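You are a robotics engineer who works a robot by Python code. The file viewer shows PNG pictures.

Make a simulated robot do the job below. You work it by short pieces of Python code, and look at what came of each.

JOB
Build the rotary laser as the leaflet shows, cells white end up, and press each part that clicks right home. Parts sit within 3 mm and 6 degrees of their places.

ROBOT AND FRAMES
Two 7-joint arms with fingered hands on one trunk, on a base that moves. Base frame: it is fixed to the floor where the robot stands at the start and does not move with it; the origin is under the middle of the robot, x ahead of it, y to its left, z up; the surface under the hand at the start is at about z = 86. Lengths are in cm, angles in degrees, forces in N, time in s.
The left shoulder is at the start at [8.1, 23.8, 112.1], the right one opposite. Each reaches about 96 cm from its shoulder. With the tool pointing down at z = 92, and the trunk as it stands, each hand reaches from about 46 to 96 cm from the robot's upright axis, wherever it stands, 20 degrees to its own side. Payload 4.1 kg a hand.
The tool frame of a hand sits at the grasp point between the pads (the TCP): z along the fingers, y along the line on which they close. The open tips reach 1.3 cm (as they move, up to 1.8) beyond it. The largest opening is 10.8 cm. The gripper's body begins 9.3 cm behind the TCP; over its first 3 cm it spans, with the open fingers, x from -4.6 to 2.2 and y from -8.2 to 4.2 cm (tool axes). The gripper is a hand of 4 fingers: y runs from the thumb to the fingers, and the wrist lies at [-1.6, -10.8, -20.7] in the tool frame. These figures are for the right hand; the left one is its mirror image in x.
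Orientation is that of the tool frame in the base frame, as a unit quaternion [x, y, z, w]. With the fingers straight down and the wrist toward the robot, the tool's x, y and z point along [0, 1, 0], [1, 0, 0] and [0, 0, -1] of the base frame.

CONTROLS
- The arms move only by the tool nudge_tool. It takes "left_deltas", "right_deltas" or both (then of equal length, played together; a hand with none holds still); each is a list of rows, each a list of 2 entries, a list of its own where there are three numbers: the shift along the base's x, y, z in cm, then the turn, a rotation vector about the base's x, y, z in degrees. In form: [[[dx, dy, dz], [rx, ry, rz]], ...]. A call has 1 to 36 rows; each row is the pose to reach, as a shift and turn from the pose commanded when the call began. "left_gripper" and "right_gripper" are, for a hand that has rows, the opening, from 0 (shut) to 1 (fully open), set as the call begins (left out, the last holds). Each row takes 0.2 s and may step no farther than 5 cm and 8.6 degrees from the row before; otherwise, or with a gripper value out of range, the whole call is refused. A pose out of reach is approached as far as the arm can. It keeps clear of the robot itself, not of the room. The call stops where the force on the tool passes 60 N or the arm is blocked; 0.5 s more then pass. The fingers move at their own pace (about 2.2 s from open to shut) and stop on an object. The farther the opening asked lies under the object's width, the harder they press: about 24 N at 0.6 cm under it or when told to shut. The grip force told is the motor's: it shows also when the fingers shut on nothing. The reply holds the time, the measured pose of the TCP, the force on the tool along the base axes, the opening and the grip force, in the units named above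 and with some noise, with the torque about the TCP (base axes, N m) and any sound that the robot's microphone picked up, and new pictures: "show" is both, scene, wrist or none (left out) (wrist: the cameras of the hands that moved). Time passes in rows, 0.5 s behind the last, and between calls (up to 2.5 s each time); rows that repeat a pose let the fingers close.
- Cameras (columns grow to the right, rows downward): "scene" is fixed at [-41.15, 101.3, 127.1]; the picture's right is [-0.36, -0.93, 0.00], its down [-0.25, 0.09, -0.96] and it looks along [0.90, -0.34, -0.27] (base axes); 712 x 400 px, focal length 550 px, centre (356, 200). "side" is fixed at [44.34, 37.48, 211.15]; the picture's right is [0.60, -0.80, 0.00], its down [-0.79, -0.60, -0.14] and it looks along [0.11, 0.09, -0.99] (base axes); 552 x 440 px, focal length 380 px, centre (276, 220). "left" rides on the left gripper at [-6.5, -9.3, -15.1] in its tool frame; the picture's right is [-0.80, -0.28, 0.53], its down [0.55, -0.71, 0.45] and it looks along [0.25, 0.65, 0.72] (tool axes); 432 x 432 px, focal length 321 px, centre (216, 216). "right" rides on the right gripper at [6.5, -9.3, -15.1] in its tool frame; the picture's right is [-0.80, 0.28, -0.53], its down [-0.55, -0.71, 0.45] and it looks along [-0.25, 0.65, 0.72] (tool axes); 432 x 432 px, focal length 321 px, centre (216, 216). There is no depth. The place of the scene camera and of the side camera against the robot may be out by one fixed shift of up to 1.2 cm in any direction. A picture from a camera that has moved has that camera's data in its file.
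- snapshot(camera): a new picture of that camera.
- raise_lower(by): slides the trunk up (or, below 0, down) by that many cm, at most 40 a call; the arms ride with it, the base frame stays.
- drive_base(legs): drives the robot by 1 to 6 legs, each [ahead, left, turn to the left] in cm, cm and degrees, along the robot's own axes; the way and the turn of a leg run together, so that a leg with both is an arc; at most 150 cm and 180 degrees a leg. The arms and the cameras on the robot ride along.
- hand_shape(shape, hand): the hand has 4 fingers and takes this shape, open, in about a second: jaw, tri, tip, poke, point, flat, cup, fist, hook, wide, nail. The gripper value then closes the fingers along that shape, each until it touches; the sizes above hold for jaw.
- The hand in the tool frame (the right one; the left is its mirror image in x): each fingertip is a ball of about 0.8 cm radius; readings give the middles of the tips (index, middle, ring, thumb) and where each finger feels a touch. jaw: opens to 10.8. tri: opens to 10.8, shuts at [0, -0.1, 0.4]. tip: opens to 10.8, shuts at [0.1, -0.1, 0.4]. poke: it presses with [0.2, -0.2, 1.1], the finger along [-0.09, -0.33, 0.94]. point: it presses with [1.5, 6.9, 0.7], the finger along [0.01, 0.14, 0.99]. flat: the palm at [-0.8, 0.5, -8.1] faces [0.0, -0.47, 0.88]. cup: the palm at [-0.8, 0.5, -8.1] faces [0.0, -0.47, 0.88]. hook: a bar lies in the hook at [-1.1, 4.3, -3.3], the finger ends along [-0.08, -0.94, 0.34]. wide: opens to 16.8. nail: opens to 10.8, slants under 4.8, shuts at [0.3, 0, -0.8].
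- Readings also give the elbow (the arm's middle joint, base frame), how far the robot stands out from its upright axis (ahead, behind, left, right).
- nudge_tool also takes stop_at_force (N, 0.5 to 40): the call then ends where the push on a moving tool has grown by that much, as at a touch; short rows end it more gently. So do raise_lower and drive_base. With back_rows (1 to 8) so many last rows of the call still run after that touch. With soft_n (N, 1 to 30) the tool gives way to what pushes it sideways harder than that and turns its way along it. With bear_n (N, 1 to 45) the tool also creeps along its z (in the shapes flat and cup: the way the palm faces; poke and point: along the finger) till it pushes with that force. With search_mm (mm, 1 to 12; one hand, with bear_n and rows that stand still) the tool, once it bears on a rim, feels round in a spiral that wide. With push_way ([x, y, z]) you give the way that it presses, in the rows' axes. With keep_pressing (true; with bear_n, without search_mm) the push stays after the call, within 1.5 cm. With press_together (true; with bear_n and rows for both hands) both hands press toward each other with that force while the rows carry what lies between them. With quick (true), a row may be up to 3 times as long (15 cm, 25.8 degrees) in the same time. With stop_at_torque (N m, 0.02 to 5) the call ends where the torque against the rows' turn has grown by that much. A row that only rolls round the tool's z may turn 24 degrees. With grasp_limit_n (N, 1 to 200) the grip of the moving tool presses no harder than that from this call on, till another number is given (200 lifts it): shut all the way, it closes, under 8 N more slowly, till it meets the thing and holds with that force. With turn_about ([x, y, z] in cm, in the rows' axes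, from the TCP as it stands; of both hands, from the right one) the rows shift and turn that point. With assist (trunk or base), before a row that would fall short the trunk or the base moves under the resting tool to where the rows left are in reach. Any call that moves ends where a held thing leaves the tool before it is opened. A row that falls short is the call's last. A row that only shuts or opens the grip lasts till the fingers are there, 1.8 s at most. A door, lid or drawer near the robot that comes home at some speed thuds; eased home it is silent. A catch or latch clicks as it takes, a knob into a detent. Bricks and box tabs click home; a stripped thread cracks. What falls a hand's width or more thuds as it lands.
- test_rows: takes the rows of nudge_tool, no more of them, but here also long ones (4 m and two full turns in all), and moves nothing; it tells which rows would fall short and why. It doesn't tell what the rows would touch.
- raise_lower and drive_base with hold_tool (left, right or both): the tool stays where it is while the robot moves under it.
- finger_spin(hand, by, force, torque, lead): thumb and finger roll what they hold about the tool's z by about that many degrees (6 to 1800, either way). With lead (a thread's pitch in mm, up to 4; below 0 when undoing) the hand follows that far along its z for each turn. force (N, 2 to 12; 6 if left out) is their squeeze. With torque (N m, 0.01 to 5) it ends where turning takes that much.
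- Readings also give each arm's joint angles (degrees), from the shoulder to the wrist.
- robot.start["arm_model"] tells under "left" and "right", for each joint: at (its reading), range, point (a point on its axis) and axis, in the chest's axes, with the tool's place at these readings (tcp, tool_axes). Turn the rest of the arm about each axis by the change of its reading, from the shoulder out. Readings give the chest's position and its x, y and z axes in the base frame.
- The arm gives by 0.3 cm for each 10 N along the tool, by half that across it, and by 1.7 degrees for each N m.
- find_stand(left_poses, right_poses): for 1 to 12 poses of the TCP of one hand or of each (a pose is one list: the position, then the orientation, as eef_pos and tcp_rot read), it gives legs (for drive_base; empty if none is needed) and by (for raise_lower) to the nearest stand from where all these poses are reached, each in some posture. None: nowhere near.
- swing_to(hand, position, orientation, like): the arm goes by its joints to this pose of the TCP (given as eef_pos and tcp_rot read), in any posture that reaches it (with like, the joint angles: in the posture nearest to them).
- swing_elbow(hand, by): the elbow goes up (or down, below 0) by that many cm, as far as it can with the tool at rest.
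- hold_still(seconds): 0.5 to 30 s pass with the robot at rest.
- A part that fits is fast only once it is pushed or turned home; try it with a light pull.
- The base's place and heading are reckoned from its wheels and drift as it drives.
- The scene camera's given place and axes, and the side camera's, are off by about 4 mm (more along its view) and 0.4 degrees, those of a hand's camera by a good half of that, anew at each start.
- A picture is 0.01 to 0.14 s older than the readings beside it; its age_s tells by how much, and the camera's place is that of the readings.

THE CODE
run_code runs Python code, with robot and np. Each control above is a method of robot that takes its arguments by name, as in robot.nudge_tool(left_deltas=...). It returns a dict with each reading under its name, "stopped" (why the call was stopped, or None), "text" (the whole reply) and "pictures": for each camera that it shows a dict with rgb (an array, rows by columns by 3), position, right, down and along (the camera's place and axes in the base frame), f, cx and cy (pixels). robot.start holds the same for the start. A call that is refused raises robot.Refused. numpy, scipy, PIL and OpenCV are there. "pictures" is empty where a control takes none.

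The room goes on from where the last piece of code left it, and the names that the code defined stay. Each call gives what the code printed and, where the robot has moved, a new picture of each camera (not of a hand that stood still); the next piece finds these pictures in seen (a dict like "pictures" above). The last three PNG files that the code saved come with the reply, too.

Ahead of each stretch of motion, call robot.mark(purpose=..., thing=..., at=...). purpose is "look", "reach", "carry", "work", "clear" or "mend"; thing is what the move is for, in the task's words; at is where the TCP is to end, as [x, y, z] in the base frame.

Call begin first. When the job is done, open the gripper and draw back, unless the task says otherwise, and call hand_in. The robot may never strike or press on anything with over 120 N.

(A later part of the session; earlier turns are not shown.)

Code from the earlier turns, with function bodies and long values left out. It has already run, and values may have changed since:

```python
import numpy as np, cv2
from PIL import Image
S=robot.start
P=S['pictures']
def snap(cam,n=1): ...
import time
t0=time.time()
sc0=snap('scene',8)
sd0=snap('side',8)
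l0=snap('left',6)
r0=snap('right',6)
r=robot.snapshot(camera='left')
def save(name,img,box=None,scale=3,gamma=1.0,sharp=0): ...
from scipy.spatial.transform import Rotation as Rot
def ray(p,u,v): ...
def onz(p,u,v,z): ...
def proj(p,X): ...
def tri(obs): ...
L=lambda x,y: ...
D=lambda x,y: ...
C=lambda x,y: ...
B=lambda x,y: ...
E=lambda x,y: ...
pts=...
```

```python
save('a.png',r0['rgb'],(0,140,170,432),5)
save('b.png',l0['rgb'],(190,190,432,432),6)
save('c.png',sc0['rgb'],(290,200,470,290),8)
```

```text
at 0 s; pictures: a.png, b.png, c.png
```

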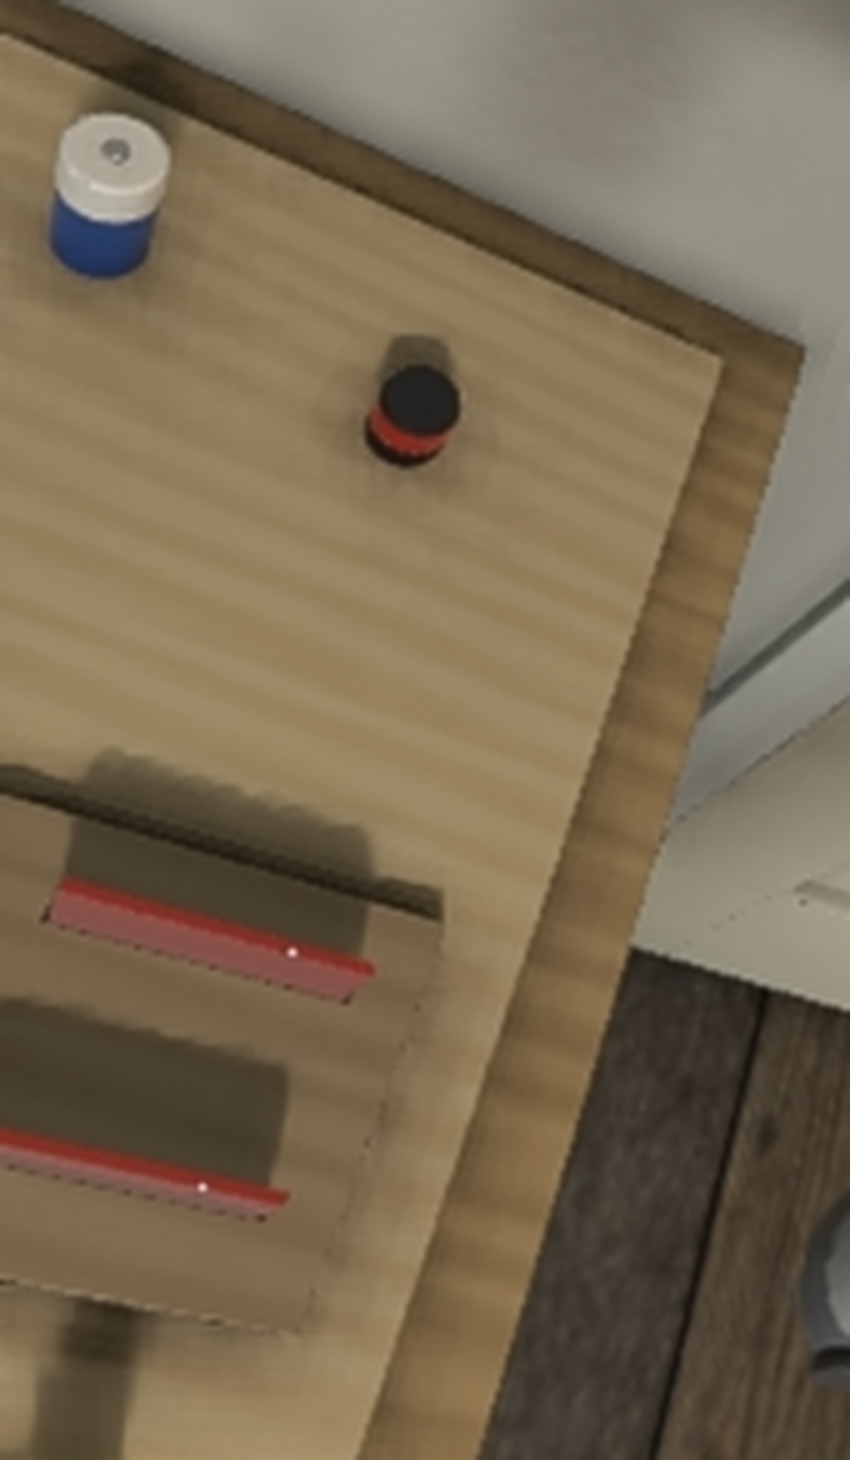

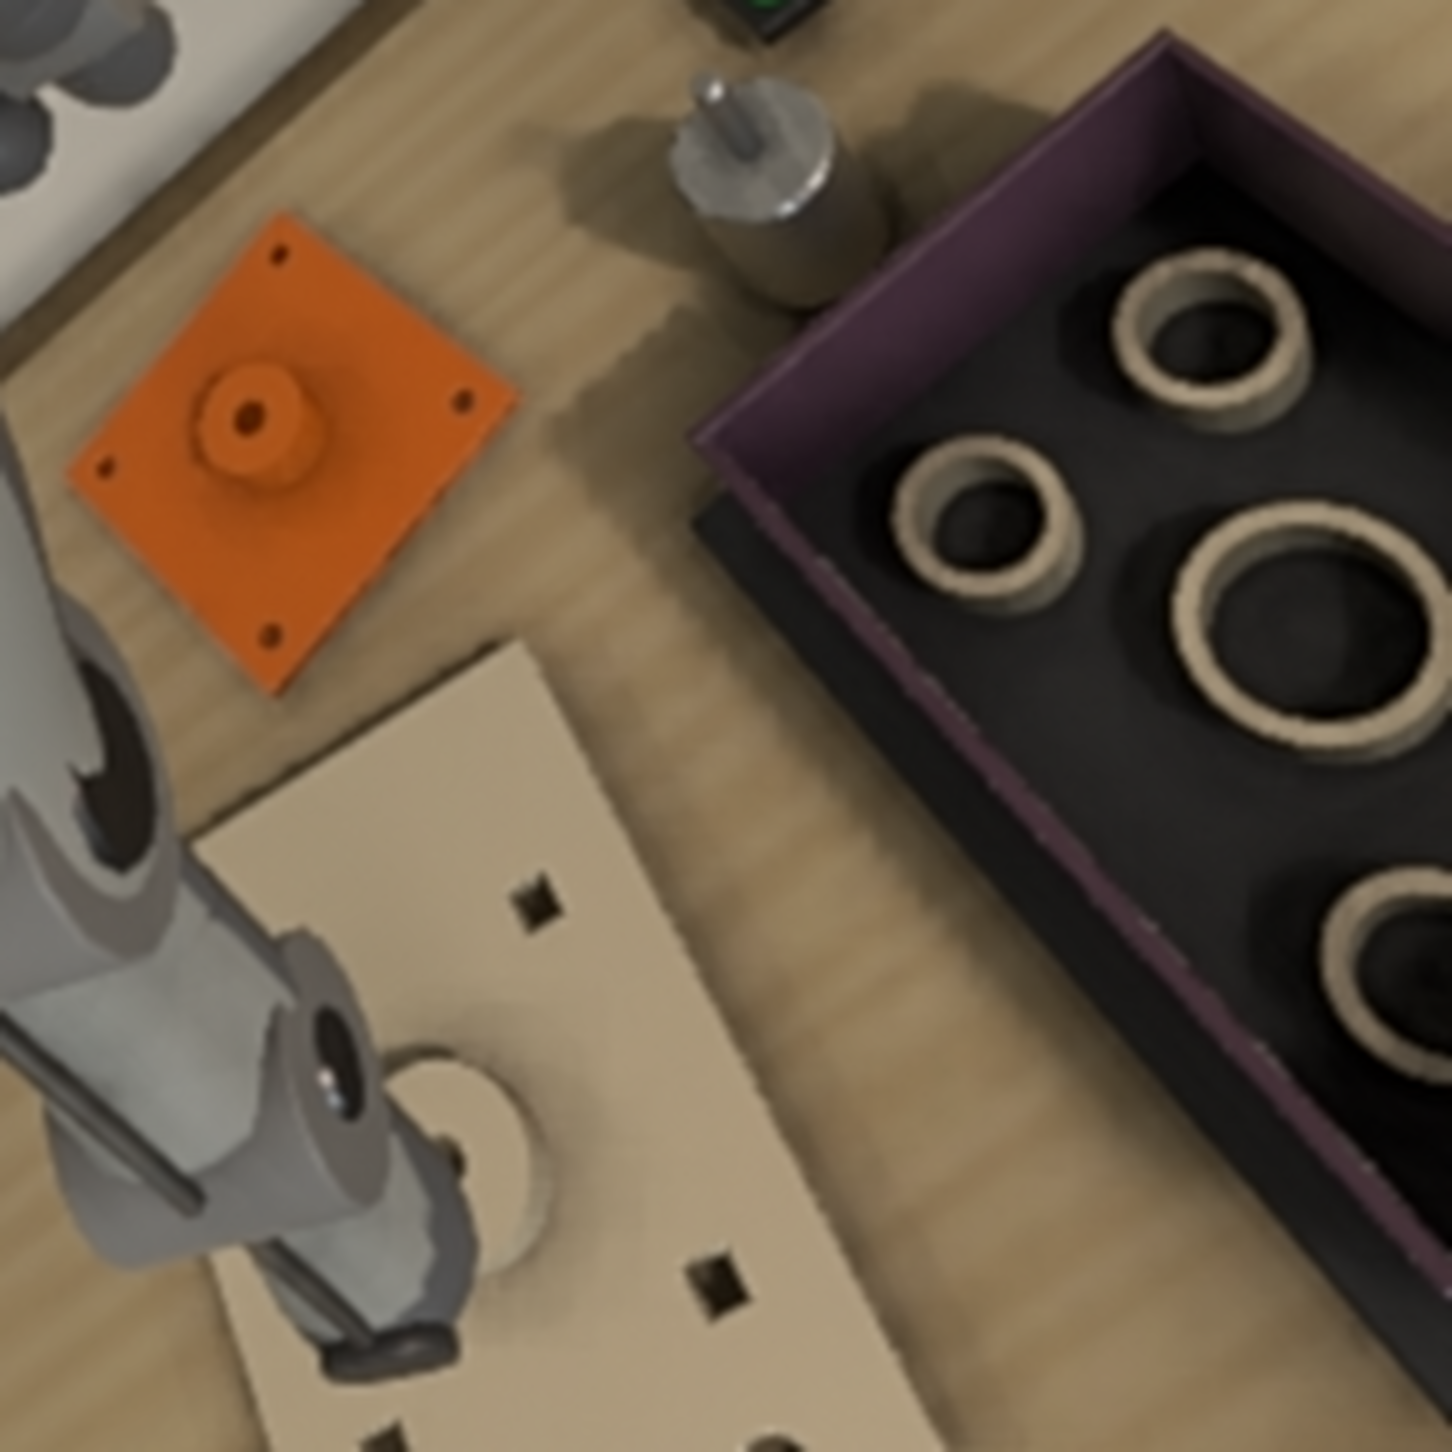

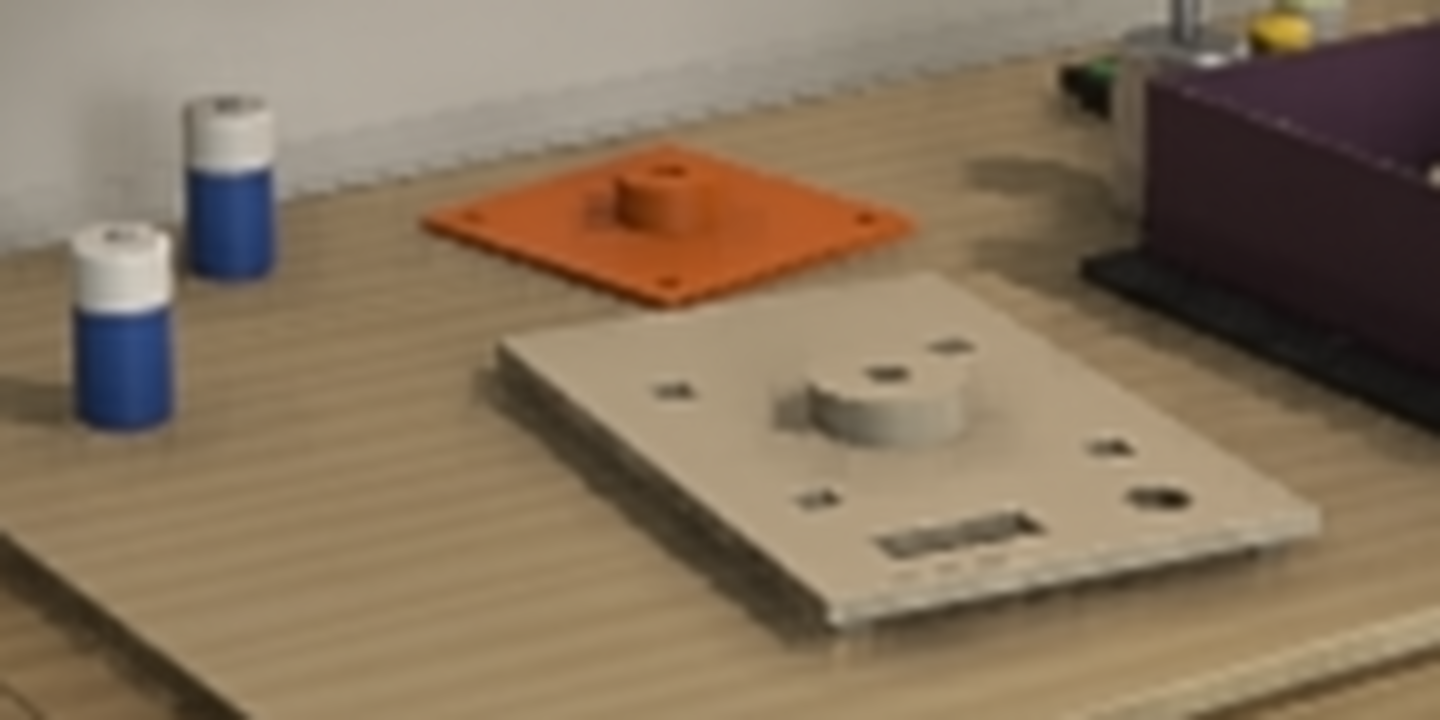

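```python
from scipy.optimize import least_squares
L2=lambda x,y:(l0,190+x/6,190+y/6)
Rr=lambda x,y:(r0,x/5,140+y/5)
C2=lambda x,y:(sc0,290+x/8,200+y/8)
pts['cellD'].append(Rr(116,151))
pts['head'].append(Rr(420,400))
pts['roofhole']=[L(250,1319),D(133,144),C2(668,171)]
pts['roof1']=[L2(279,254),D(240,92)]
pts['roof2']=[L2(462,401),D(193,250),C2(866,218)]
pts['roof3']=[L2(270,636),D(30,211),C2(668,282)]
pts['roof4']=[L2(106,468),D(76,50),C2(474,217)]
pts['deckh1']=[E(347,381),C2(675,390)]
pts['deckh2']=[E(290,461),C2(818,498)]
pts['deckh3']=[L2(537,903),C2(951,347)]
pts['deckh4']=[L2(718,1285),C2(1110,447)]
pts['deckFL']=[L2(192,848),C2(498,343),E(362,310)]
pts['ringFL']=[L2(981,516),D(227,535)]
pts['ringC']=[L2(1318,625),D(234,672)]
pts['ringNL']=[L2(1428,975),D(121,751)]
pts['boardFR']=[Rr(722,358),E(1171,490)]
pts['paneFR_r']=[Rr(374,967),D(1036,928),C(1137,117)]
pts['paneFR_l']=[Rr(62,885),D(876,852),C(1014,141)]
pts['paneNR_r']=[Rr(289,1196),D(988,1026),C(1248,144)]
pts['cellA']=[E(272,219),C2(122,235)]
pts['cellB']=[E(405,165),C2(230,103)]
def adj(p,x):
    q=dict(p);R=Rot.from_rotvec(np.radians(x[3:6]))
    q['position']=p['position']+x[:3]
    for k in('right','down','along'): q[k]=R.apply(p[k])
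    return q
cams=[sc0,sd0,l0,r0]
names=list(pts)
X0=np.array([tri(pts[k])[0] for k in names])
def res(x):
    cs=[adj(c,x[6*i:6*i+6]) for i,c in enumerate(cams)]
    X=x[24:].reshape(-1,3);r=[]
    for j,k in enumerate(names):
        for p,u,v in pts[k]:
            i=[c is p for c in cams].index(True)
            r+=list((proj(cs[i],X[j])-[u,v])/0.35)
    for i in range(4):
        r+=list(x[6*i:6*i+3]/(0.9 if i<2 else 0.2))+list(x[6*i+3:6*i+6]/(0.4 if i<2 else 0.22))
    zs=[X[names.index(k),2] for k in('cellA','cellB','cellC','cellD')]
    r+=list((zs-np.mean(zs))/0.03)
    zs=[X[names.index(k),2] for k in('FR','FL','NR','NL')]
    r+=list((zs-np.mean(zs))/0.05)
    return np.array(r)
s=least_squares(res,np.r_[np.zeros(24),X0.ravel()],loss='soft_l1')
print(s.x[:24].reshape(4,6), np.sqrt(np.mean(s.fun**2)))
W={k:s.x[24:].reshape(-1,3)[j] for j,k in enumerate(names)}
for k in names: print(k,W[k])
camadj={'scene':s.x[0:6],'side':s.x[6:12]}
```

```text
[[-0.39 -1.1  -0.4   0.54 -0.47 -0.27]
 [ 0.28 -0.69  0.17 -0.48  0.1  -0.21]
 [ 0.11  0.08 -0.37 -0.03  0.05  0.1 ]
 [-0.11 -0.01  0.5  -0.   -0.01  0.02]] 2.156660019095826
cellC [71.22 23.77 91.86]
cellD [79.88 17.33 91.86]
vial [80.59 25.79 88.46]
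knob [75.17 30.1  89.36]
k1 [75.38 36.09 88.55]
k2 [72.85 35.78 88.52]
mtip [66.44 38.54 95.12]
roofhole [69.65 53.54 88.87]
FR [63.17 30.37 92.62]
FL [60.71 42.98 92.65]
NR [44.77 26.76 92.62]
NL [42.2  39.72 92.69]
ringFR [58.56 33.04 89.38]
head [79.63  7.34 89.32]
p1 [49.39 13.99 92.33]
p2 [50.36  9.09 92.29]
p3 [51.23  4.23 92.39]
p4 [52.12 -0.62 92.37]
cellA [61.38 72.02 91.85]
cellB [71.43 66.06 91.86]
deckh1 [54.78 59.63 88.12]
deckh2 [46.78 59.33 88.09]
boardNL [33.28 72.75 86.85]
boardNR [48.68 -7.72 86.56]
roof1 [75.01 51.34 87.36]
roof2 [67.52 48.33 87.43]
roof3 [64.47 55.73 87.46]
roof4 [71.84 58.73 87.49]
deckh3 [55.14 51.7  88.05]
deckh4 [47.11 51.37 88.07]
deckFL [61.28 61.39 87.4 ]
ringFL [57.45 38.93 89.35]
ringC [52.6  34.9  89.09]
ringNL [46.67 37.03 89.72]
boardFR [88.43  0.26 87.13]
paneFR_r [64.89  0.03 91.2 ]
paneFR_l [63.54  6.95 91.22]
paneNR_r [60.   -0.94 91.17]
at 0 s; pictures: none, as the robot has not moved
```

```python
cs=[adj(c,s.x[6*i:6*i+6]) for i,c in enumerate(cams)]
for k in names:
    out=[]
    for p,u,v in pts[k]:
        i=[c is p for c in cams].index(True)
        out.append((['sc','sd','l','r'][i],np.round(proj(cs[i],W[k])-[u,v],1)))
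    print(k,out)
def projk(p,X,k1,fs=1):
    X=np.asarray(X,float)-p['position']
    a=X@p['along']; x=(X@p['right'])/a; y=(X@p['down'])/a
    g=(1+k1*(x*x+y*y))*fs
    return np.stack([p['cx']+p['f']*x*g,p['cy']+p['f']*y*g],-1)
def res2(x):
    cs=[adj(c,x[6*i:6*i+6]) for i,c in enumerate(cams)]
    K=x[24:28];F=x[28:32]
    X=x[32:].reshape(-1,3);r=[]
    for j,k in enumerate(names):
        for p,u,v in pts[k]:
            i=[c is p for c in cams].index(True)
            r+=list((projk(cs[i],X[j],K[i],1+F[i])-[u,v])/0.35)
    for i in range(4):
        r+=list(x[6*i:6*i+3]/(0.9 if i<2 else 0.2))+list(x[6*i+3:6*i+6]/(0.4 if i<2 else 0.22))
    r+=list(K/0.05)+list(F/0.01)
    zs=[X[names.index(k),2] for k in('cellA','cellB','cellC','cellD')]
    r+=list((zs-np.mean(zs))/0.03)
    zs=[X[names.index(k),2] for k in('FR','FL','NR','NL')]
    r+=list((zs-np.mean(zs))/0.05)
    return np.array(r)
s2=least_squares(res2,np.r_[np.zeros(32),X0.ravel()],loss='soft_l1')
print(s2.x[:24].reshape(4,6),s2.x[24:32]*100, np.sqrt(np.mean(s2.fun**2)))
for j,k in enumerate(names): print(k,s2.x[32:].reshape(-1,3)[j])
```

```text
cellC [('l', array([-0. ,  0.1])), ('sd', array([0.2, 0. ])), ('sc', array([ 0., -0.]))]
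cellD [('l', array([-0.,  0.])), ('sd', array([0.1, 0.1])), ('sc', array([ 0. , -0.1])), ('r', array([-0., -0.]))]
vial [('l', array([0. , 0.1])), ('sd', array([ 0.1, -0.2])), ('sc', array([ 0.1, -0.1]))]
knob [('l', array([-0.2, -0.1])), ('sd', array([-0.1,  0. ])), ('sc', array([0.3, 0.2]))]
k1 [('l', array([ 0., -0.])), ('sd', array([-0., -0.]))]
k2 [('l', array([ 0.1, -0. ])), ('sd', array([-0.1, -0.1]))]
mtip [('l', array([-0.1,  0.1])), ('sd', array([ 0.3, -0.1])), ('sc', array([0.5, 0. ]))]
roofhole [('l', array([ 0.1, -0. ])), ('sd', array([-0.1, -0. ])), ('sc', array([-0.1, -0.1]))]
FR [('l', array([ 0. , -0.1])), ('sd', array([-0.6,  0.1])), ('sc', array([-0.1, -0.2]))]
FL [('l', array([-0.1,  0.1])), ('sd', array([ 0.7, -0. ])), ('sc', array([0., 0.]))]
NR [('sd', array([-0.2, -0.7])), ('sc', array([ 0.3, -0.3]))]
NL [('sd', array([ 0.1, -0.3])), ('sc', array([0.1, 1. ]))]
ringFR [('l', array([-0.2, -0. ])), ('sd', array([ 0., -0.])), ('sc', array([0.5, 0.1]))]
head [('sd', array([ 0. , -0.1])), ('sc', array([0.3, 0.1])), ('r', array([-0. , -0.1]))]
p1 [('sd', array([0. , 0.2])), ('sc', array([-0.1,  0. ]))]
p2 [('sd', array([0. , 0.3])), ('sc', array([-0.2,  0. ]))]
p3 [('sd', array([0. , 0.4])), ('sc', array([-0.2,  0. ]))]
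p4 [('sd', array([0. , 0.5])), ('sc', array([-0.3,  0. ]))]
cellA [('sd', array([-0.1, -0. ])), ('sc', array([ 0. , -0.1]))]
cellB [('sd', array([0.2, 0.2])), ('sc', array([-0.2,  0.1]))]
deckh1 [('sd', array([0.1, 0.3])), ('sc', array([-0.2, -0. ]))]
deckh2 [('sd', array([0.1, 0.2])), ('sc', array([-0.1, -0. ]))]
boardNL [('sd', array([-0.1, -0.1])), ('sc', array([0.1, 0. ]))]
boardNR [('sd', array([0., 0.])), ('sc', array([-0.,  0.]))]
roof1 [('l', array([ 0.1, -0.1])), ('sd', array([-0.6, -0.1]))]
roof2 [('l', array([ 0.1, -0. ])), ('sd', array([-0. ,  0.1])), ('sc', array([-0.3, -0.1]))]
roof3 [('l', array([0.3, 0.1])), ('sd', array([-0.1, -0.3])), ('sc', array([-0.1, -0.2]))]
roof4 [('l', array([ 0.1, -0.2])), ('sd', array([-0.5,  0.2])), ('sc', array([-0.2, -0.1]))]
deckh3 [('l', array([0.1, 0. ])), ('sc', array([-0.1, -0.1]))]
deckh4 [('l', array([0., 0.])), ('sc', array([-0.1, -0. ]))]
deckFL [('l', array([-9.4,  0.1])), ('sc', array([2.4, 0.3])), ('sd', array([ 4.3, -0.1]))]
ringFL [('l', array([-0.,  0.])), ('sd', array([0., 0.]))]
ringC [('l', array([-0.1,  0. ])), ('sd', array([0.1, 0.2]))]
ringNL [('l', array([ 0.1, -0. ])), ('sd', array([-0.2, -0.3]))]
boardFR [('r', array([ 0., -0.])), ('sd', array([-0.1, -0. ]))]
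paneFR_r [('r', array([0.2, 0.3])), ('sd', array([-0.6, -0.9])), ('sc', array([-0.3, -0.1]))]
paneFR_l [('r', array([-0.1, -0.1])), ('sd', array([1.5, 0. ])), ('sc', array([0.4, 0.2]))]
paneNR_r [('r', array([0., 0.])), ('sd', array([-0.1, -0.1])), ('sc', array([ 0., -0.]))]
[[-0.49 -0.9  -0.05  0.56 -0.34 -0.29]
 [ 0.1  -1.39  0.04 -0.12 -0.   -0.23]
 [-0.04  0.04 -0.1   0.    0.12  0.02]
 [ 0.05  0.03  0.1   0.05 -0.07 -0.02]] [ 3.29  0.6   0.44 -1.11 -0.32 -0.    0.69 -0.41] 2.110289241271922
cellC [71.2  23.83 91.87]
cellD [79.8  17.44 91.87]
vial [80.56 25.85 88.46]
knob [75.16 30.15 89.36]
k1 [75.41 36.13 88.52]
k2 [72.87 35.82 88.49]
mtip [66.44 38.57 95.15]
roofhole [69.72 53.59 88.84]
FR [63.15 30.41 92.66]
FL [60.71 43.01 92.69]
NR [44.79 26.8  92.67]
NL [42.22 39.74 92.73]
ringFR [58.56 33.08 89.4 ]
head [79.55  7.46 89.35]
p1 [49.4  14.11 92.39]
p2 [50.38  9.24 92.35]
p3 [51.26  4.42 92.45]
p4 [52.17 -0.37 92.43]
cellA [61.45 72.14 91.86]
cellB [71.5  66.17 91.87]
deckh1 [54.84 59.7  88.11]
deckh2 [46.83 59.39 88.08]
boardNL [33.34 72.85 86.84]
boardNR [48.76 -7.36 86.65]
roof1 [75.1  51.39 87.28]
roof2 [67.56 48.37 87.41]
roof3 [64.54 55.79 87.42]
roof4 [71.93 58.79 87.44]
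deckh3 [55.17 51.76 88.05]
deckh4 [47.13 51.43 88.09]
deckFL [61.36 61.45 87.37]
ringFL [57.48 38.98 89.29]
ringC [52.62 34.94 89.02]
ringNL [46.71 37.08 89.46]
boardFR [88.36  0.41 87.11]
paneFR_r [64.85  0.2  91.24]
paneFR_l [63.49  7.1  91.26]
paneNR_r [59.96 -0.74 91.21]
at 0 s; pictures: none, as the robot has not moved
```

```python
from scipy.ndimage import map_coordinates, gaussian_filter
del pts['deckFL']; names=list(pts)
X0=np.array([tri(pts[k])[0] for k in names])
s=least_squares(res,np.r_[np.zeros(24),X0.ravel()],loss='soft_l1')
print(s.x[:24].reshape(4,6), np.sqrt(np.mean(s.fun**2)))
W={k:s.x[24:].reshape(-1,3)[j] for j,k in enumerate(names)}
camadj={'scene':s.x[0:6],'side':s.x[6:12]}
l0a=adj(l0,s.x[12:18]); sc0a=adj(sc0,s.x[0:6]); sd0a=adj(sd0,s.x[6:12]); r0a=adj(r0,s.x[18:24])
def Rz(a):
    a=np.radians(a);return np.array([[np.cos(a),-np.sin(a),0],[np.sin(a),np.cos(a),0],[0,0,1]])
def basis(ax):
    ax=np.asarray(ax,float);ax=ax/np.linalg.norm(ax)
    e1=np.array([1.,0,0])-ax*ax[0];e1/=np.linalg.norm(e1);return e1,np.cross(ax,e1),ax
def circ(c,r,a0=0,a1=360,n=48,ax=(0,0,1)):
    e1,e2,_=basis(ax);a=np.radians(np.linspace(a0,a1,n))
    return np.asarray(c,float)+r*(np.outer(np.cos(a),e1)+np.outer(np.sin(a),e2))
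def seg(a,b,n=20,t0=0,t1=1):
    t=np.linspace(t0,t1,n)[:,None];return np.asarray(a,float)*(1-t)+np.asarray(b,float)*t
def camang(p,c,ax=(0,0,1)):
    e1,e2,_=basis(ax);d=p['position']-np.asarray(c,float)
    return np.degrees(np.arctan2(d@e2,d@e1)),np.hypot(d@e1,d@e2)
def sil(p,c,r,h0,h1,side,n=14,ax=(0,0,1)):
    e1,e2,e3=basis(ax);a,d=camang(p,c,ax);b=np.radians(a)+side*np.arccos(r/d)
    q=np.asarray(c,float)+r*(np.cos(b)*e1+np.sin(b)*e2)
    return seg(q+e3*h0,q+e3*h1,n)
def near(p,c,r,half=80,n=24,ax=(0,0,1),far=False,off=0):
    a,d=camang(p,c,ax); a+=180*far+off
    return circ(c,r,a-half,a+half,n,ax)
def draw(name,p,curves,box=None,scale=5,gamma=1.0,pts2=None,ret=False):
    img=np.asarray(p['rgb']).astype(np.float32)
    if box is None:
        uv=np.vstack([proj(p,c) for c in curves]);H,Wd=img.shape[:2]
        box=(max(0,int(uv[:,0].min())-15),max(0,int(uv[:,1].min())-15),min(Wd,int(uv[:,0].max())+15),min(H,int(uv[:,1].max())+15))
        scale=min(12,1100/max(box[2]-box[0],box[3]-box[1]))
    x0,y0,x1,y1=box
    im=255*(np.clip(img[y0:y1,x0:x1],0,255)/255)**gamma
    im=np.clip(cv2.resize(im,None,fx=scale,fy=scale,interpolation=cv2.INTER_CUBIC),0,255).astype(np.uint8).copy()
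    for c in curves:
        uv=(proj(p,c)-[x0,y0])*scale-0.5
        if len(uv)==1: cv2.drawMarker(im,tuple(int(round(t)) for t in uv[0]),(0,255,255),cv2.MARKER_CROSS,10,1)
        else: cv2.polylines(im,[np.round(uv*16).astype(np.int32)],False,(0,255,255),1,cv2.LINE_AA,4)
    if pts2 is not None:
        for q in pts2: cv2.circle(im,tuple(int(round(t)) for t in (q-[x0,y0])*scale-0.5),2,(255,0,255),-1)
    if ret: return im
    Image.fromarray(im).save(name); print(name,'box',box,'scale',round(scale,3))
def find_edges(p,cur,rng,thr,pol=0):
    if '_g' not in p: p['_g']=gaussian_filter(np.asarray(p['rgb'],float),(0.5,0.5,0))
    uv=proj(p,cur);t=np.gradient(uv,axis=0);t/=np.linalg.norm(t,axis=1)[:,None]+1e-9
    n=np.c_[t[:,1],-t[:,0]];ss=np.arange(-rng-1,rng+1.01,0.25)
    prof=0
    for dt in(-0.7,0,0.7):
        Q=uv[:,None]+n[:,None]*ss[None,:,None]+dt*t[:,None]
        prof=prof+np.stack([map_coordinates(p['_g'][...,c],[Q[...,1]-0.5,Q[...,0]-0.5],order=1,mode='nearest') for c in range(3)],-1)/3
    d=prof[:,4:]-prof[:,:-4];g=np.linalg.norm(d,axis=-1);sm=ss[2:-2]
    if pol: g=g*(np.sign(d.sum(-1))==pol)
    gw=g*np.exp(-0.5*(sm/(rng*1.0))**2)
    k=np.clip(gw.argmax(1),1,len(sm)-2);i=np.arange(len(uv))
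    for _ in range(3):
        k=np.clip(k+(g[i,k+1]>g[i,k]).astype(int)-(g[i,k-1]>g[i,k]).astype(int),1,len(sm)-2)
    wgt=np.clip(g-0.6*g[i,k][:,None],0,None)*(np.abs(sm[None]-sm[k][:,None])<=1.3)
    off=(wgt*sm).sum(1)/(wgt.sum(1)+1e-9)
    H,Wd=p['rgb'].shape[:2]
    ok=(g[i,k]>thr)&(np.abs(sm[k])<=rng)&(uv[:,0]>3)&(uv[:,0]<Wd-3)&(uv[:,1]>3)&(uv[:,1]<H-3)
    if 'mask' in p:
        ok&=~p['mask'][np.clip(uv[:,1].astype(int),0,H-1),np.clip(uv[:,0].astype(int),0,Wd-1)]
    return uv+n*off[:,None],n,ok
def fit(model,x0,sig,rngs=(4,2.5,1.5,1.2),thr=6,extra=None,verbose=True):
    # model(x)-> list of (pic,curve) ; x0 dict ; sig dict of priors for the free ones
    keys=list(sig);x=dict(x0);v0=np.array([x0[k] for k in keys],float);sg=np.array([sig[k] for k in keys],float);v=v0.copy()
    for rng in rngs:
        x.update(zip(keys,v));E=[find_edges(m[0],m[1],rng,thr,m[2] if len(m)>2 else 0) for m in model(x)]
        def f(v):
            y=dict(x);y.update(zip(keys,v));r=[]
            for m,(q,n,ok) in zip(model(y),E):
                r.append((((proj(m[0],m[1])-q)*n).sum(1))[ok]/0.4)
            r=np.concatenate(r);c=max(0.8,rng*0.6)
            r=np.sign(r)*c*np.sqrt(np.log1p((r/c)**2))
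            return np.r_[r,(v-v0)/sg,extra(y) if extra else []]
        so=least_squares(f,v,x_scale=np.minimum(sg,1));v=so.x
    x.update(zip(keys,v))
    sd=np.sqrt(np.diag(np.linalg.pinv(so.jac.T@so.jac)))
    M=model(x);rr=[(((proj(m[0],m[1])-q)*n).sum(1))[ok] for m,(q,n,ok) in zip(M,E)]
    ra=np.concatenate(rr)
    if verbose:
        print(' '.join(f'{k}={x[k]:.3f}({d:.3f})' for k,d in zip(keys,sd)));print('n',len(ra),'med|r|',np.round(np.median(np.abs(ra)),2))
    fit.M=M;fit.E=E;fit.rr=rr
    return x
def showfit(name,p=None,**kw):
    if p is None:p=fit.M[0][0]
    idx=[i for i,m in enumerate(fit.M) if m[0]['rgb'] is p['rgb']]
    return draw(name,fit.M[idx[0]][0],[fit.M[i][1] for i in idx],pts2=np.vstack([fit.E[i][0][fit.E[i][2]] for i in idx]),**kw)
ZT=87.0
def m_cyl(p):
    def m(x):
        c=np.array([x['x'],x['y'],x['z']]);top=c+[0,0,x['h']]
        return [(p,circ(top,x['r'])),(p,sil(p,c,x['r'],0.3,x['h']-0.3,1)),(p,sil(p,c,x['r'],0.3,x['h']-0.3,-1)),(p,near(p,c,x['r']))]
    return m
for k in('cellC','cellD'):
    x=fit(m_cyl(l0a),dict(x=W[k][0],y=W[k][1],z=ZT,h=4.8,r=1.3),dict(x=1,y=1,h=.5,r=.3))
showfit('a.png')
x=fit(m_cyl(l0a),dict(x=66.44,y=38.55,z=ZT,h=4.7,r=1.8),dict(x=.1,y=.1,h=.5,r=.3),thr=4); showfit('b.png')
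print({k:W[k] for k in('mtip','cellC','cellD','ringC')})
```

```text
[[-0.37 -1.19 -0.3   0.55 -0.44 -0.26]
 [ 0.31 -0.75  0.18 -0.47  0.12 -0.2 ]
 [ 0.12  0.09 -0.44 -0.1  -0.    0.09]
 [-0.12 -0.02  0.54 -0.01  0.    0.03]] 0.6928427508774871
x=71.274(0.024) y=23.699(0.014) h=4.660(0.043) r=1.251(0.011)
n 88 med|r| 0.2
x=79.976(0.025) y=17.239(0.017) h=4.788(0.038) r=1.226(0.012)
n 93 med|r| 0.19
a.png box (372, 52, 424, 117) scale 12
x=66.475(0.035) y=38.532(0.011) h=4.947(0.065) r=1.840(0.011)
n 92 med|r| 0.39
b.png box (287, 188, 353, 256) scale 12
{'mtip': array([66.41, 38.51, 95.17]), 'cellC': array([71.2 , 23.76, 91.91]), 'cellD': array([79.85, 17.32, 91.91]), 'ringC': array([52.57, 34.88, 89.29])}
at 0 s; pictures: a.png, b.png
```

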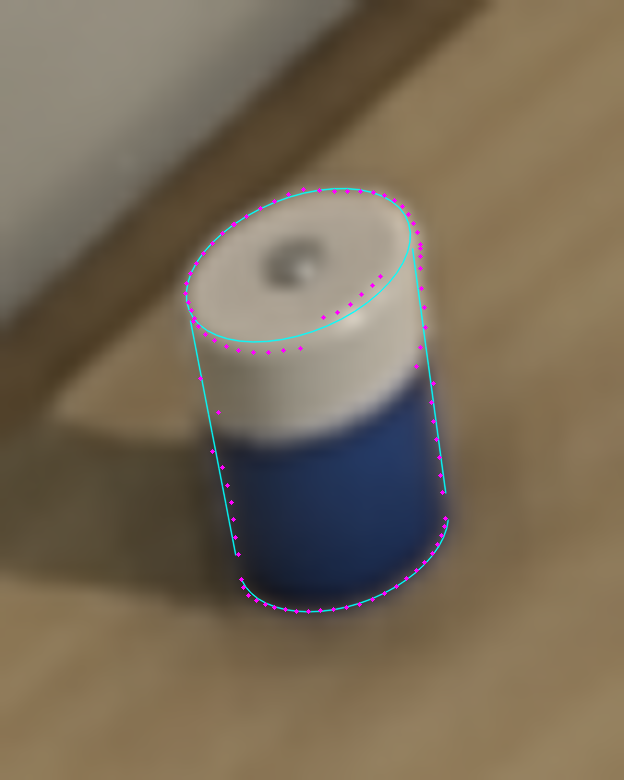

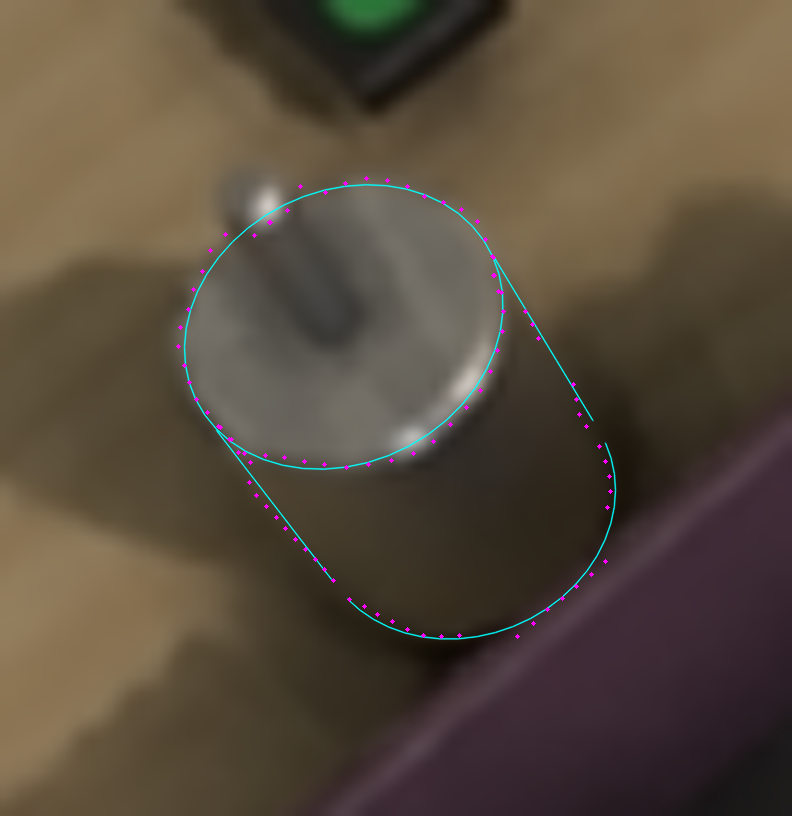

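```python
from scipy.spatial.transform import Slerp
R0=Rot.from_matrix(np.array([[0,1,0],[1,0,0],[0,0,-1.]]).T)
def ori(yaw): return Rot.from_euler('z',yaw,degrees=True)*R0
last=S
LOG=[]
def pose(h='left',r=None):
    r=r or last
    return np.array(r[h+'_eef_pos'],float),Rot.from_quat(r[h+'_tcp_rot'])
def yawof(R):
    y=R.apply([0,1,0]);return np.degrees(np.arctan2(y[1],y[0]))
def brief(r,h='left'):
    p,R=pose(h,r)
    print(f"t={r.get('t')} stop={r['stopped']} pos={p} yaw={yawof(R):.2f} z_axis={np.round(R.apply([0,0,1])[:2]*57.3,2)} F={r[h+'_force']} T={r[h+'_torque']} gap={r[h+'_finger_gap']} grip={r[h+'_grip_force']}")
    known=('t:','left_','right_','trunk','robot x','stands','chest')
    for l in r['text'].split('\n'):
        if not l.startswith(known) or (l.startswith(h) and ('touch' in l or 'mean' in l or 'feel' in l)): print('   |',l)
def plan(wps,h='left',v=16,w=36,blend=3.0,start=None,acc=0.5):
    p0,Q0=start or pose(h)
    Ps=[p0]+[np.asarray(a,float) for a,b in wps];Qs=[Q0]
    for a,b in wps: Qs.append(Qs[-1] if b is None else (ori(b) if np.isscalar(b) else b))
    d=[max(np.linalg.norm(Ps[i+1]-Ps[i]),np.degrees((Qs[i+1]*Qs[i].inv()).magnitude())*v/w,1e-3) for i in range(len(wps))]
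    cs=np.r_[0,np.cumsum(d)];Lt=cs[-1]
    rv=[np.zeros(3)]
    for i in range(len(wps)):
        r=(Qs[i+1]*Q0.inv()).as_rotvec();n=np.linalg.norm(r)
        if n>1e-6:
            alt=r*(1-2*np.pi/n)
            if np.linalg.norm(alt-rv[-1])<np.linalg.norm(r-rv[-1]): r=alt
        rv.append(r)
    Y=np.c_[np.array(Ps)-p0,np.degrees(np.array(rv))]
    def at(s):
        y=np.array([np.interp(s,cs,Y[:,j]) for j in range(6)])
        for i in range(1,len(cs)-1):
            b=min(blend,d[i-1]/2,d[i]/2)
            if abs(s-cs[i])<b:
                t=(s-cs[i]+b)/(2*b);A=Y[i]+(Y[i-1]-Y[i])*b/d[i-1];Cc=Y[i]+(Y[i+1]-Y[i])*b/d[i]
                y=(1-t)**2*A+2*t*(1-t)*Y[i]+t*t*Cc
        return y
    T=Lt/v+acc if Lt/v>acc else 2*np.sqrt(Lt*acc/v)
    n=max(1,int(np.ceil(T/0.2)));T=n*0.2;ta=min(acc,T/2);vm=Lt/(T-ta)
    def sof(t): return 0.5*vm/ta*t*t if t<ta else (Lt-0.5*vm/ta*(T-t)**2 if t>T-ta else vm*(t-ta/2))
    return [[list(map(float,y[:3])),list(map(float,y[3:]))] for y in (at(sof(0.2*(i+1))) for i in range(n))]
def nudge(rows,h='left',grip=None,**kw):
    global last
    a={h+'_deltas':rows}
    if grip is not None: a[h+'_gripper']=float(np.clip(grip/10.8,0,1))
    last=robot.nudge_tool(**a,**kw);LOG.append(last);brief(last,h);return last
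def go(wps,h='left',grip=None,v=16,w=36,blend=3.0,**kw):
    return nudge(plan(wps,h,v,w,blend),h,grip,**kw)
def test(wps,h='left',**kw):
    rows=plan(wps,h,**kw);r=robot.test_rows(**{h+'_deltas':rows});print(len(rows),r['text'])
def shape(sname,h='left'):
    global last
    last=robot.hand_shape(shape=sname,hand=h);brief(last,h);print(last[h+'_fingertips'])
TY=10.6
test([((66.45,38.52,101),TY-75),((66.45,38.52,91),None)])
test([((66.45,38.52,101),TY-75),((52.6,34.9,101),None),((52.6,34.9,91),None)])
for tgt in [(61.4,72,91),(71.4,66,91),(71.2,23.8,91),(79.9,17.3,91),(79.6,7.4,88.5),(80.6,25.8,88),(52.1,-0.6,91),(46.7,37,91)]:
    for yw in (TY,TY-90):
        rows=plan([(np.array(tgt)+[0,0,10],yw),(tgt,None)],v=22,w=40)
        print(tgt,yw,robot.test_rows(left_deltas=rows[:36])['text'][:300])
```

```text
15 every row is in reach
left fingertips at the last pose, as now bent (base frame): [[68.1, 32.5, 90.6], [69.9, 33.3, 90.6], [71.5, 34.1, 91.0], [64.3, 44.2, 90.8]]
20 every row is in reach
left fingertips at the last pose, as now bent (base frame): [[54.3, 28.9, 90.6], [56.0, 29.7, 90.6], [57.7, 30.4, 91.0], [50.4, 40.6, 90.8]]
(61.4, 72, 91) 10.6 every row is in reach
left fingertips at the last pose, as now bent (base frame): [[67.4, 72.2, 90.6], [67.2, 74.0, 90.6], [66.8, 75.8, 91.0], [55.1, 71.5, 90.8]]
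(61.4, 72, 91) -79.4 left hand would fall short: row 10, 11, 12, 13, 14, 15 (row 10: joint 6 at its end (1 is at the shoulder); short by 1.1 cm and 3.0 degrees; no clear posture reaches the last pose from here; it does with the base 20.0 cm ahead and 0.0 to the left; it does with the tool turned by [25.0, -17.0, 0.0] de
(71.4, 66, 91) 10.6 every row is in reach
left fingertips at the last pose, as now bent (base frame): [[77.4, 66.2, 90.6], [77.2, 68.0, 90.6], [76.8, 69.8, 91.0], [65.1, 65.5, 90.8]]
(71.4, 66, 91) -79.4 left hand would fall short: row 10, 11, 12, 13, 14, 15 (row 10: the arm is stretched; short by 3.0 cm and 7.0 degrees; no clear posture reaches the last pose from here; it does with the base 14.1 cm ahead and 14.1 to the left; with assist the robot looks for a place from which the rows are in reach)
(71.2, 23.8, 91) 10.6 every row is in reach
left fingertips at the last pose, as now bent (base frame): [[77.2, 24.0, 90.6], [77.0, 25.8, 90.6], [76.6, 27.6, 91.0], [64.9, 23.3, 90.8]]
(71.2, 23.8, 91) -79.4 every row is in reach
left fingertips at the last pose, as now bent (base frame): [[71.3, 17.6, 90.6], [73.2, 17.8, 90.6], [74.9, 18.1, 91.0], [70.6, 29.8, 90.8]]
(79.9, 17.3, 91) 10.6 every row is in reach
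left fingertips at the last pose, as now bent (base frame): [[85.9, 17.5, 90.6], [85.7, 19.3, 90.6], [85.3, 21.1, 91.0], [73.6, 16.8, 90.8]]
(79.9, 17.3, 91) -79.4 every row is in reach
left fingertips at the last pose, as now bent (base frame): [[80.0, 11.1, 90.6], [81.9, 11.3, 90.6], [83.6, 11.6, 91.0], [79.3, 23.3, 90.8]]
(79.6, 7.4, 88.5) 10.6 every row is in reach
left fingertips at the last pose, as now bent (base frame): [[85.6, 7.6, 88.1], [85.4, 9.4, 88.1], [85.0, 11.2, 88.5], [73.3, 6.9, 88.3]]
(79.6, 7.4, 88.5) -79.4 every row is in reach
left fingertips at the last pose, as now bent (base frame): [[79.7, 1.2, 88.1], [81.6, 1.4, 88.1], [83.3, 1.7, 88.5], [79.0, 13.4, 88.3]]
(80.6, 25.8, 88) 10.6 every row is in reach
left fingertips at the last pose, as now bent (base frame): [[86.6, 26.0, 87.6], [86.4, 27.8, 87.6], [86.0, 29.6, 88.0], [74.3, 25.3, 87.8]]
(80.6, 25.8, 88) -79.4 every row is in reach
left fingertips at the last pose, as now bent (base frame): [[80.7, 19.6, 87.6], [82.6, 19.8, 87.6], [84.3, 20.1, 88.0], [80.0, 31.8, 87.8]]
(52.1, -0.6, 91) 10.6 every row is in reach
left fingertips at the last pose, as now bent (base frame): [[58.1, -0.4, 90.6], [57.9, 1.4, 90.6], [57.5, 3.2, 91.0], [45.8, -1.1, 90.8]]
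(52.1, -0.6, 91) -79.4 every row is in reach
left fingertips at the last pose, as now bent (base frame): [[52.2, -6.8, 90.6], [54.1, -6.6, 90.6], [55.8, -6.3, 91.0], [51.5, 5.4, 90.8]]
(46.7, 37, 91) 10.6 left hand would fall short: row 6, 7 (row 6: joint 1, 4 at its end (1 is at the shoulder); short by 1.1 cm and 0.0 degrees; another posture of the arm reaches the last pose; with assist the robot looks for a place from which the rows are in reach)
left fingertips at the last pose, as now bent (base 
(46.7, 37, 91) -79.4 every row is in reach
left fingertips at the last pose, as now bent (base frame): [[46.8, 30.8, 90.6], [48.7, 31.0, 90.6], [50.4, 31.3, 91.0], [46.1, 43.0, 90.8]]
at 0 s; pictures: scene, side
```

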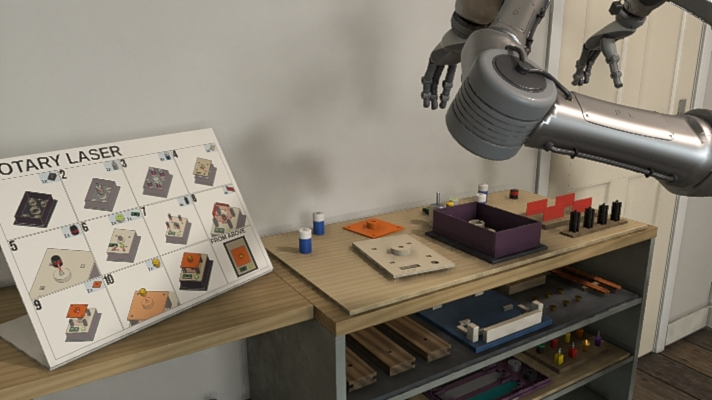

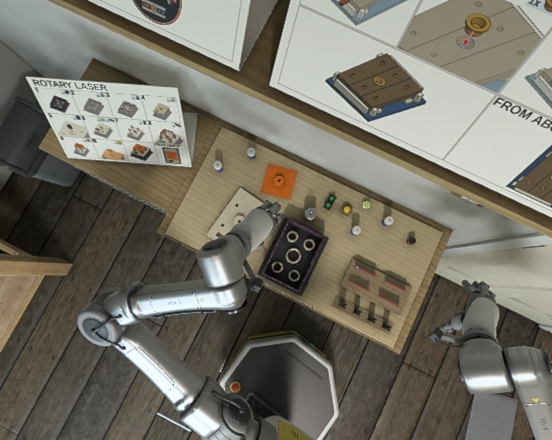

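```python
robot.mark(purpose="reach",thing="motor",at=[66.45,38.52,91.0])
shape('tri')
r=go([((64.5,39.3,104),TY-65),((66.45,38.52,97.5),TY-75)],grip=6.0,blend=6)
print(r['text'])
```

```text
t=0.9 stop=None pos=[ 50.54  44.73 116.54] yaw=-0.00 z_axis=[-0.16 -0.16] F=[0.2, 0.3, 0.1] T=[0.02, -0.02, 0.0] gap=10.53 grip=0.1
[[-0.97, 6.09, 0.48], [0.98, 6.26, 0.41], [2.68, -0.84, -5.63], [0.66, -6.17, 0.2]]
t=4.0 stop=None pos=[66.43 38.52 97.24] yaw=-64.23 z_axis=[0.22 0.05] F=[-0.2, 0.7, -0.9] T=[-0.01, -0.01, 0.0] gap=5.92 grip=0.0
   | left joints allow a turn about the tool's z of: [130.0, -200.0]
t: 4.0
left_eef_pos: [66.43, 38.52, 97.24]
left_tcp_rot: [0.975, 0.223, 0.002, 0.0]
left_force: [-0.2, 0.7, -0.9]
left_torque: [-0.01, -0.01, 0.0]
left_finger_gap: 5.92
left_grip_force: 0.0
left_shape: tri
left_fingertips: [[-0.87, 3.72, 0.45], [0.97, 3.82, 0.42], [2.69, -0.74, -5.95], [0.45, -3.75, 0.25]]
left_joint angles: [49.1, 63.8, -19.2, 90.8, 97.7, -87.2, -33.0]
left_elbow: [31.06, 54.1, 105.83]
right_eef_pos: [64.04, -2.51, 119.01]
right_tcp_rot: [0.707, 0.707, -0.002, 0.0]
right_force: [-0.9, -0.7, 0.7]
right_torque: [0.0, -0.03, -0.01]
right_finger_gap: 10.78
right_grip_force: 0.1
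right_shape: jaw
right_fingertips: [[0.9, 6.03, 0.38], [-0.98, 6.22, 0.42], [-2.72, 6.24, -0.01], [-0.68, -6.07, 0.23]]
right_joint angles: [102.6, 42.6, -53.9, 82.2, -108.0, 99.1, -122.4]
right_elbow: [43.35, -33.88, 127.66]
left joints allow a turn about the tool's z of: [130.0, -200.0]
trunk travel left (down, up): [-62.5, 31.5]
robot x, y, heading: [-0.08, -0.04, -0.0]
stands out: [72.3, 28.9, 62.4, 41.6]
chest position: [0.37, 0.17, 111.82]
chest axes: [[1.0, 0.0, -0.0045], [0.0, 1.0, -0.0014], [0.0045, 0.0014, 1.0]]
at 4 s; pictures: scene, left, side
```

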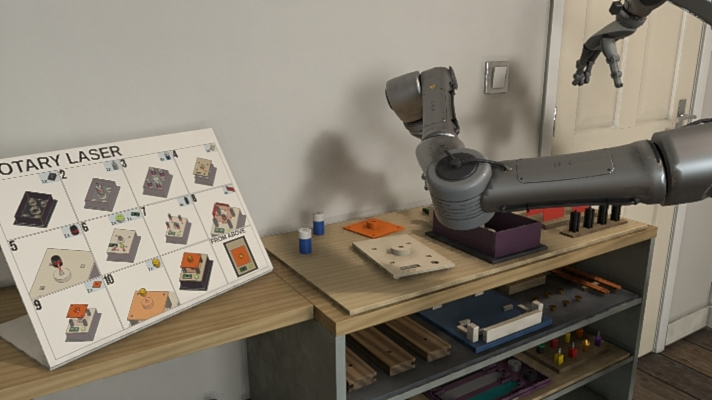

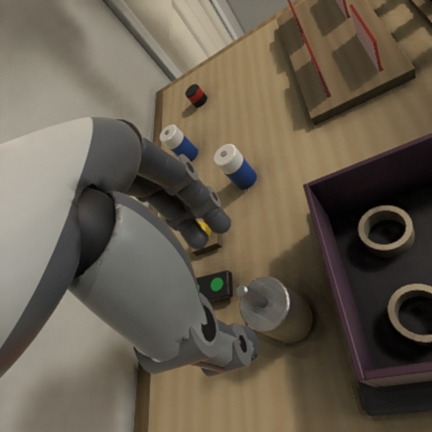

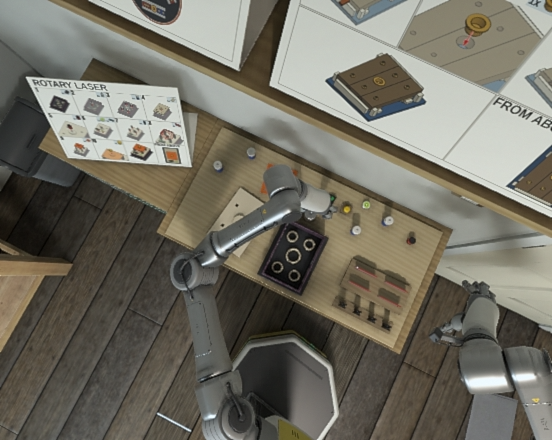

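```python
def snap(cam,n=4):
    ps=[robot.snapshot(camera=cam)['pictures'][cam] for i in range(n)]
    p=dict(ps[0]);p['rgb']=np.mean([q['rgb'].astype(float) for q in ps],0)
    p['position']=np.mean([q['position'] for q in ps],0)
    M=np.mean([np.c_[q['right'],q['down'],q['along']] for q in ps],0);U,_,Vt=np.linalg.svd(M);M=U@Vt
    p['right'],p['down'],p['along']=M.T
    p['sd']=np.std([q['position'] for q in ps],0);p['cam']=cam
    return p
l1=snap('left',6);print(l1['sd'],l1['position'])
Pp,Rp=pose();print(Rp.inv().apply(l1['position']-Pp),Rp.inv().apply([l1['right'],l1['down'],l1['along']]).round(4).tolist())
Pp,Rp=pose('left',S);q=P['left'];print(Rp.inv().apply(q['position']-Pp),Rp.inv().apply([q['right'],q['down'],q['along']]).round(4).tolist())
save('a.png',l1['rgb'],(140,0,432,220),5)
save('b.png',l1['rgb'],(170,170,432,432),5,gamma=0.8)
```

```text
[0. 0. 0.] [ 56.46  44.02 112.51]
[ -6.53  -9.27 -15.3 ] [[-0.7995, -0.2824, 0.5301], [0.5462, -0.709, 0.446], [0.2499, 0.6461, 0.7211]]
[ -6.38  -9.28 -15.15] [[-0.7961, -0.2819, 0.5355], [0.5503, -0.7054, 0.4468], [0.2518, 0.6503, 0.7167]]
at 4 s; pictures: a.png, b.png
```

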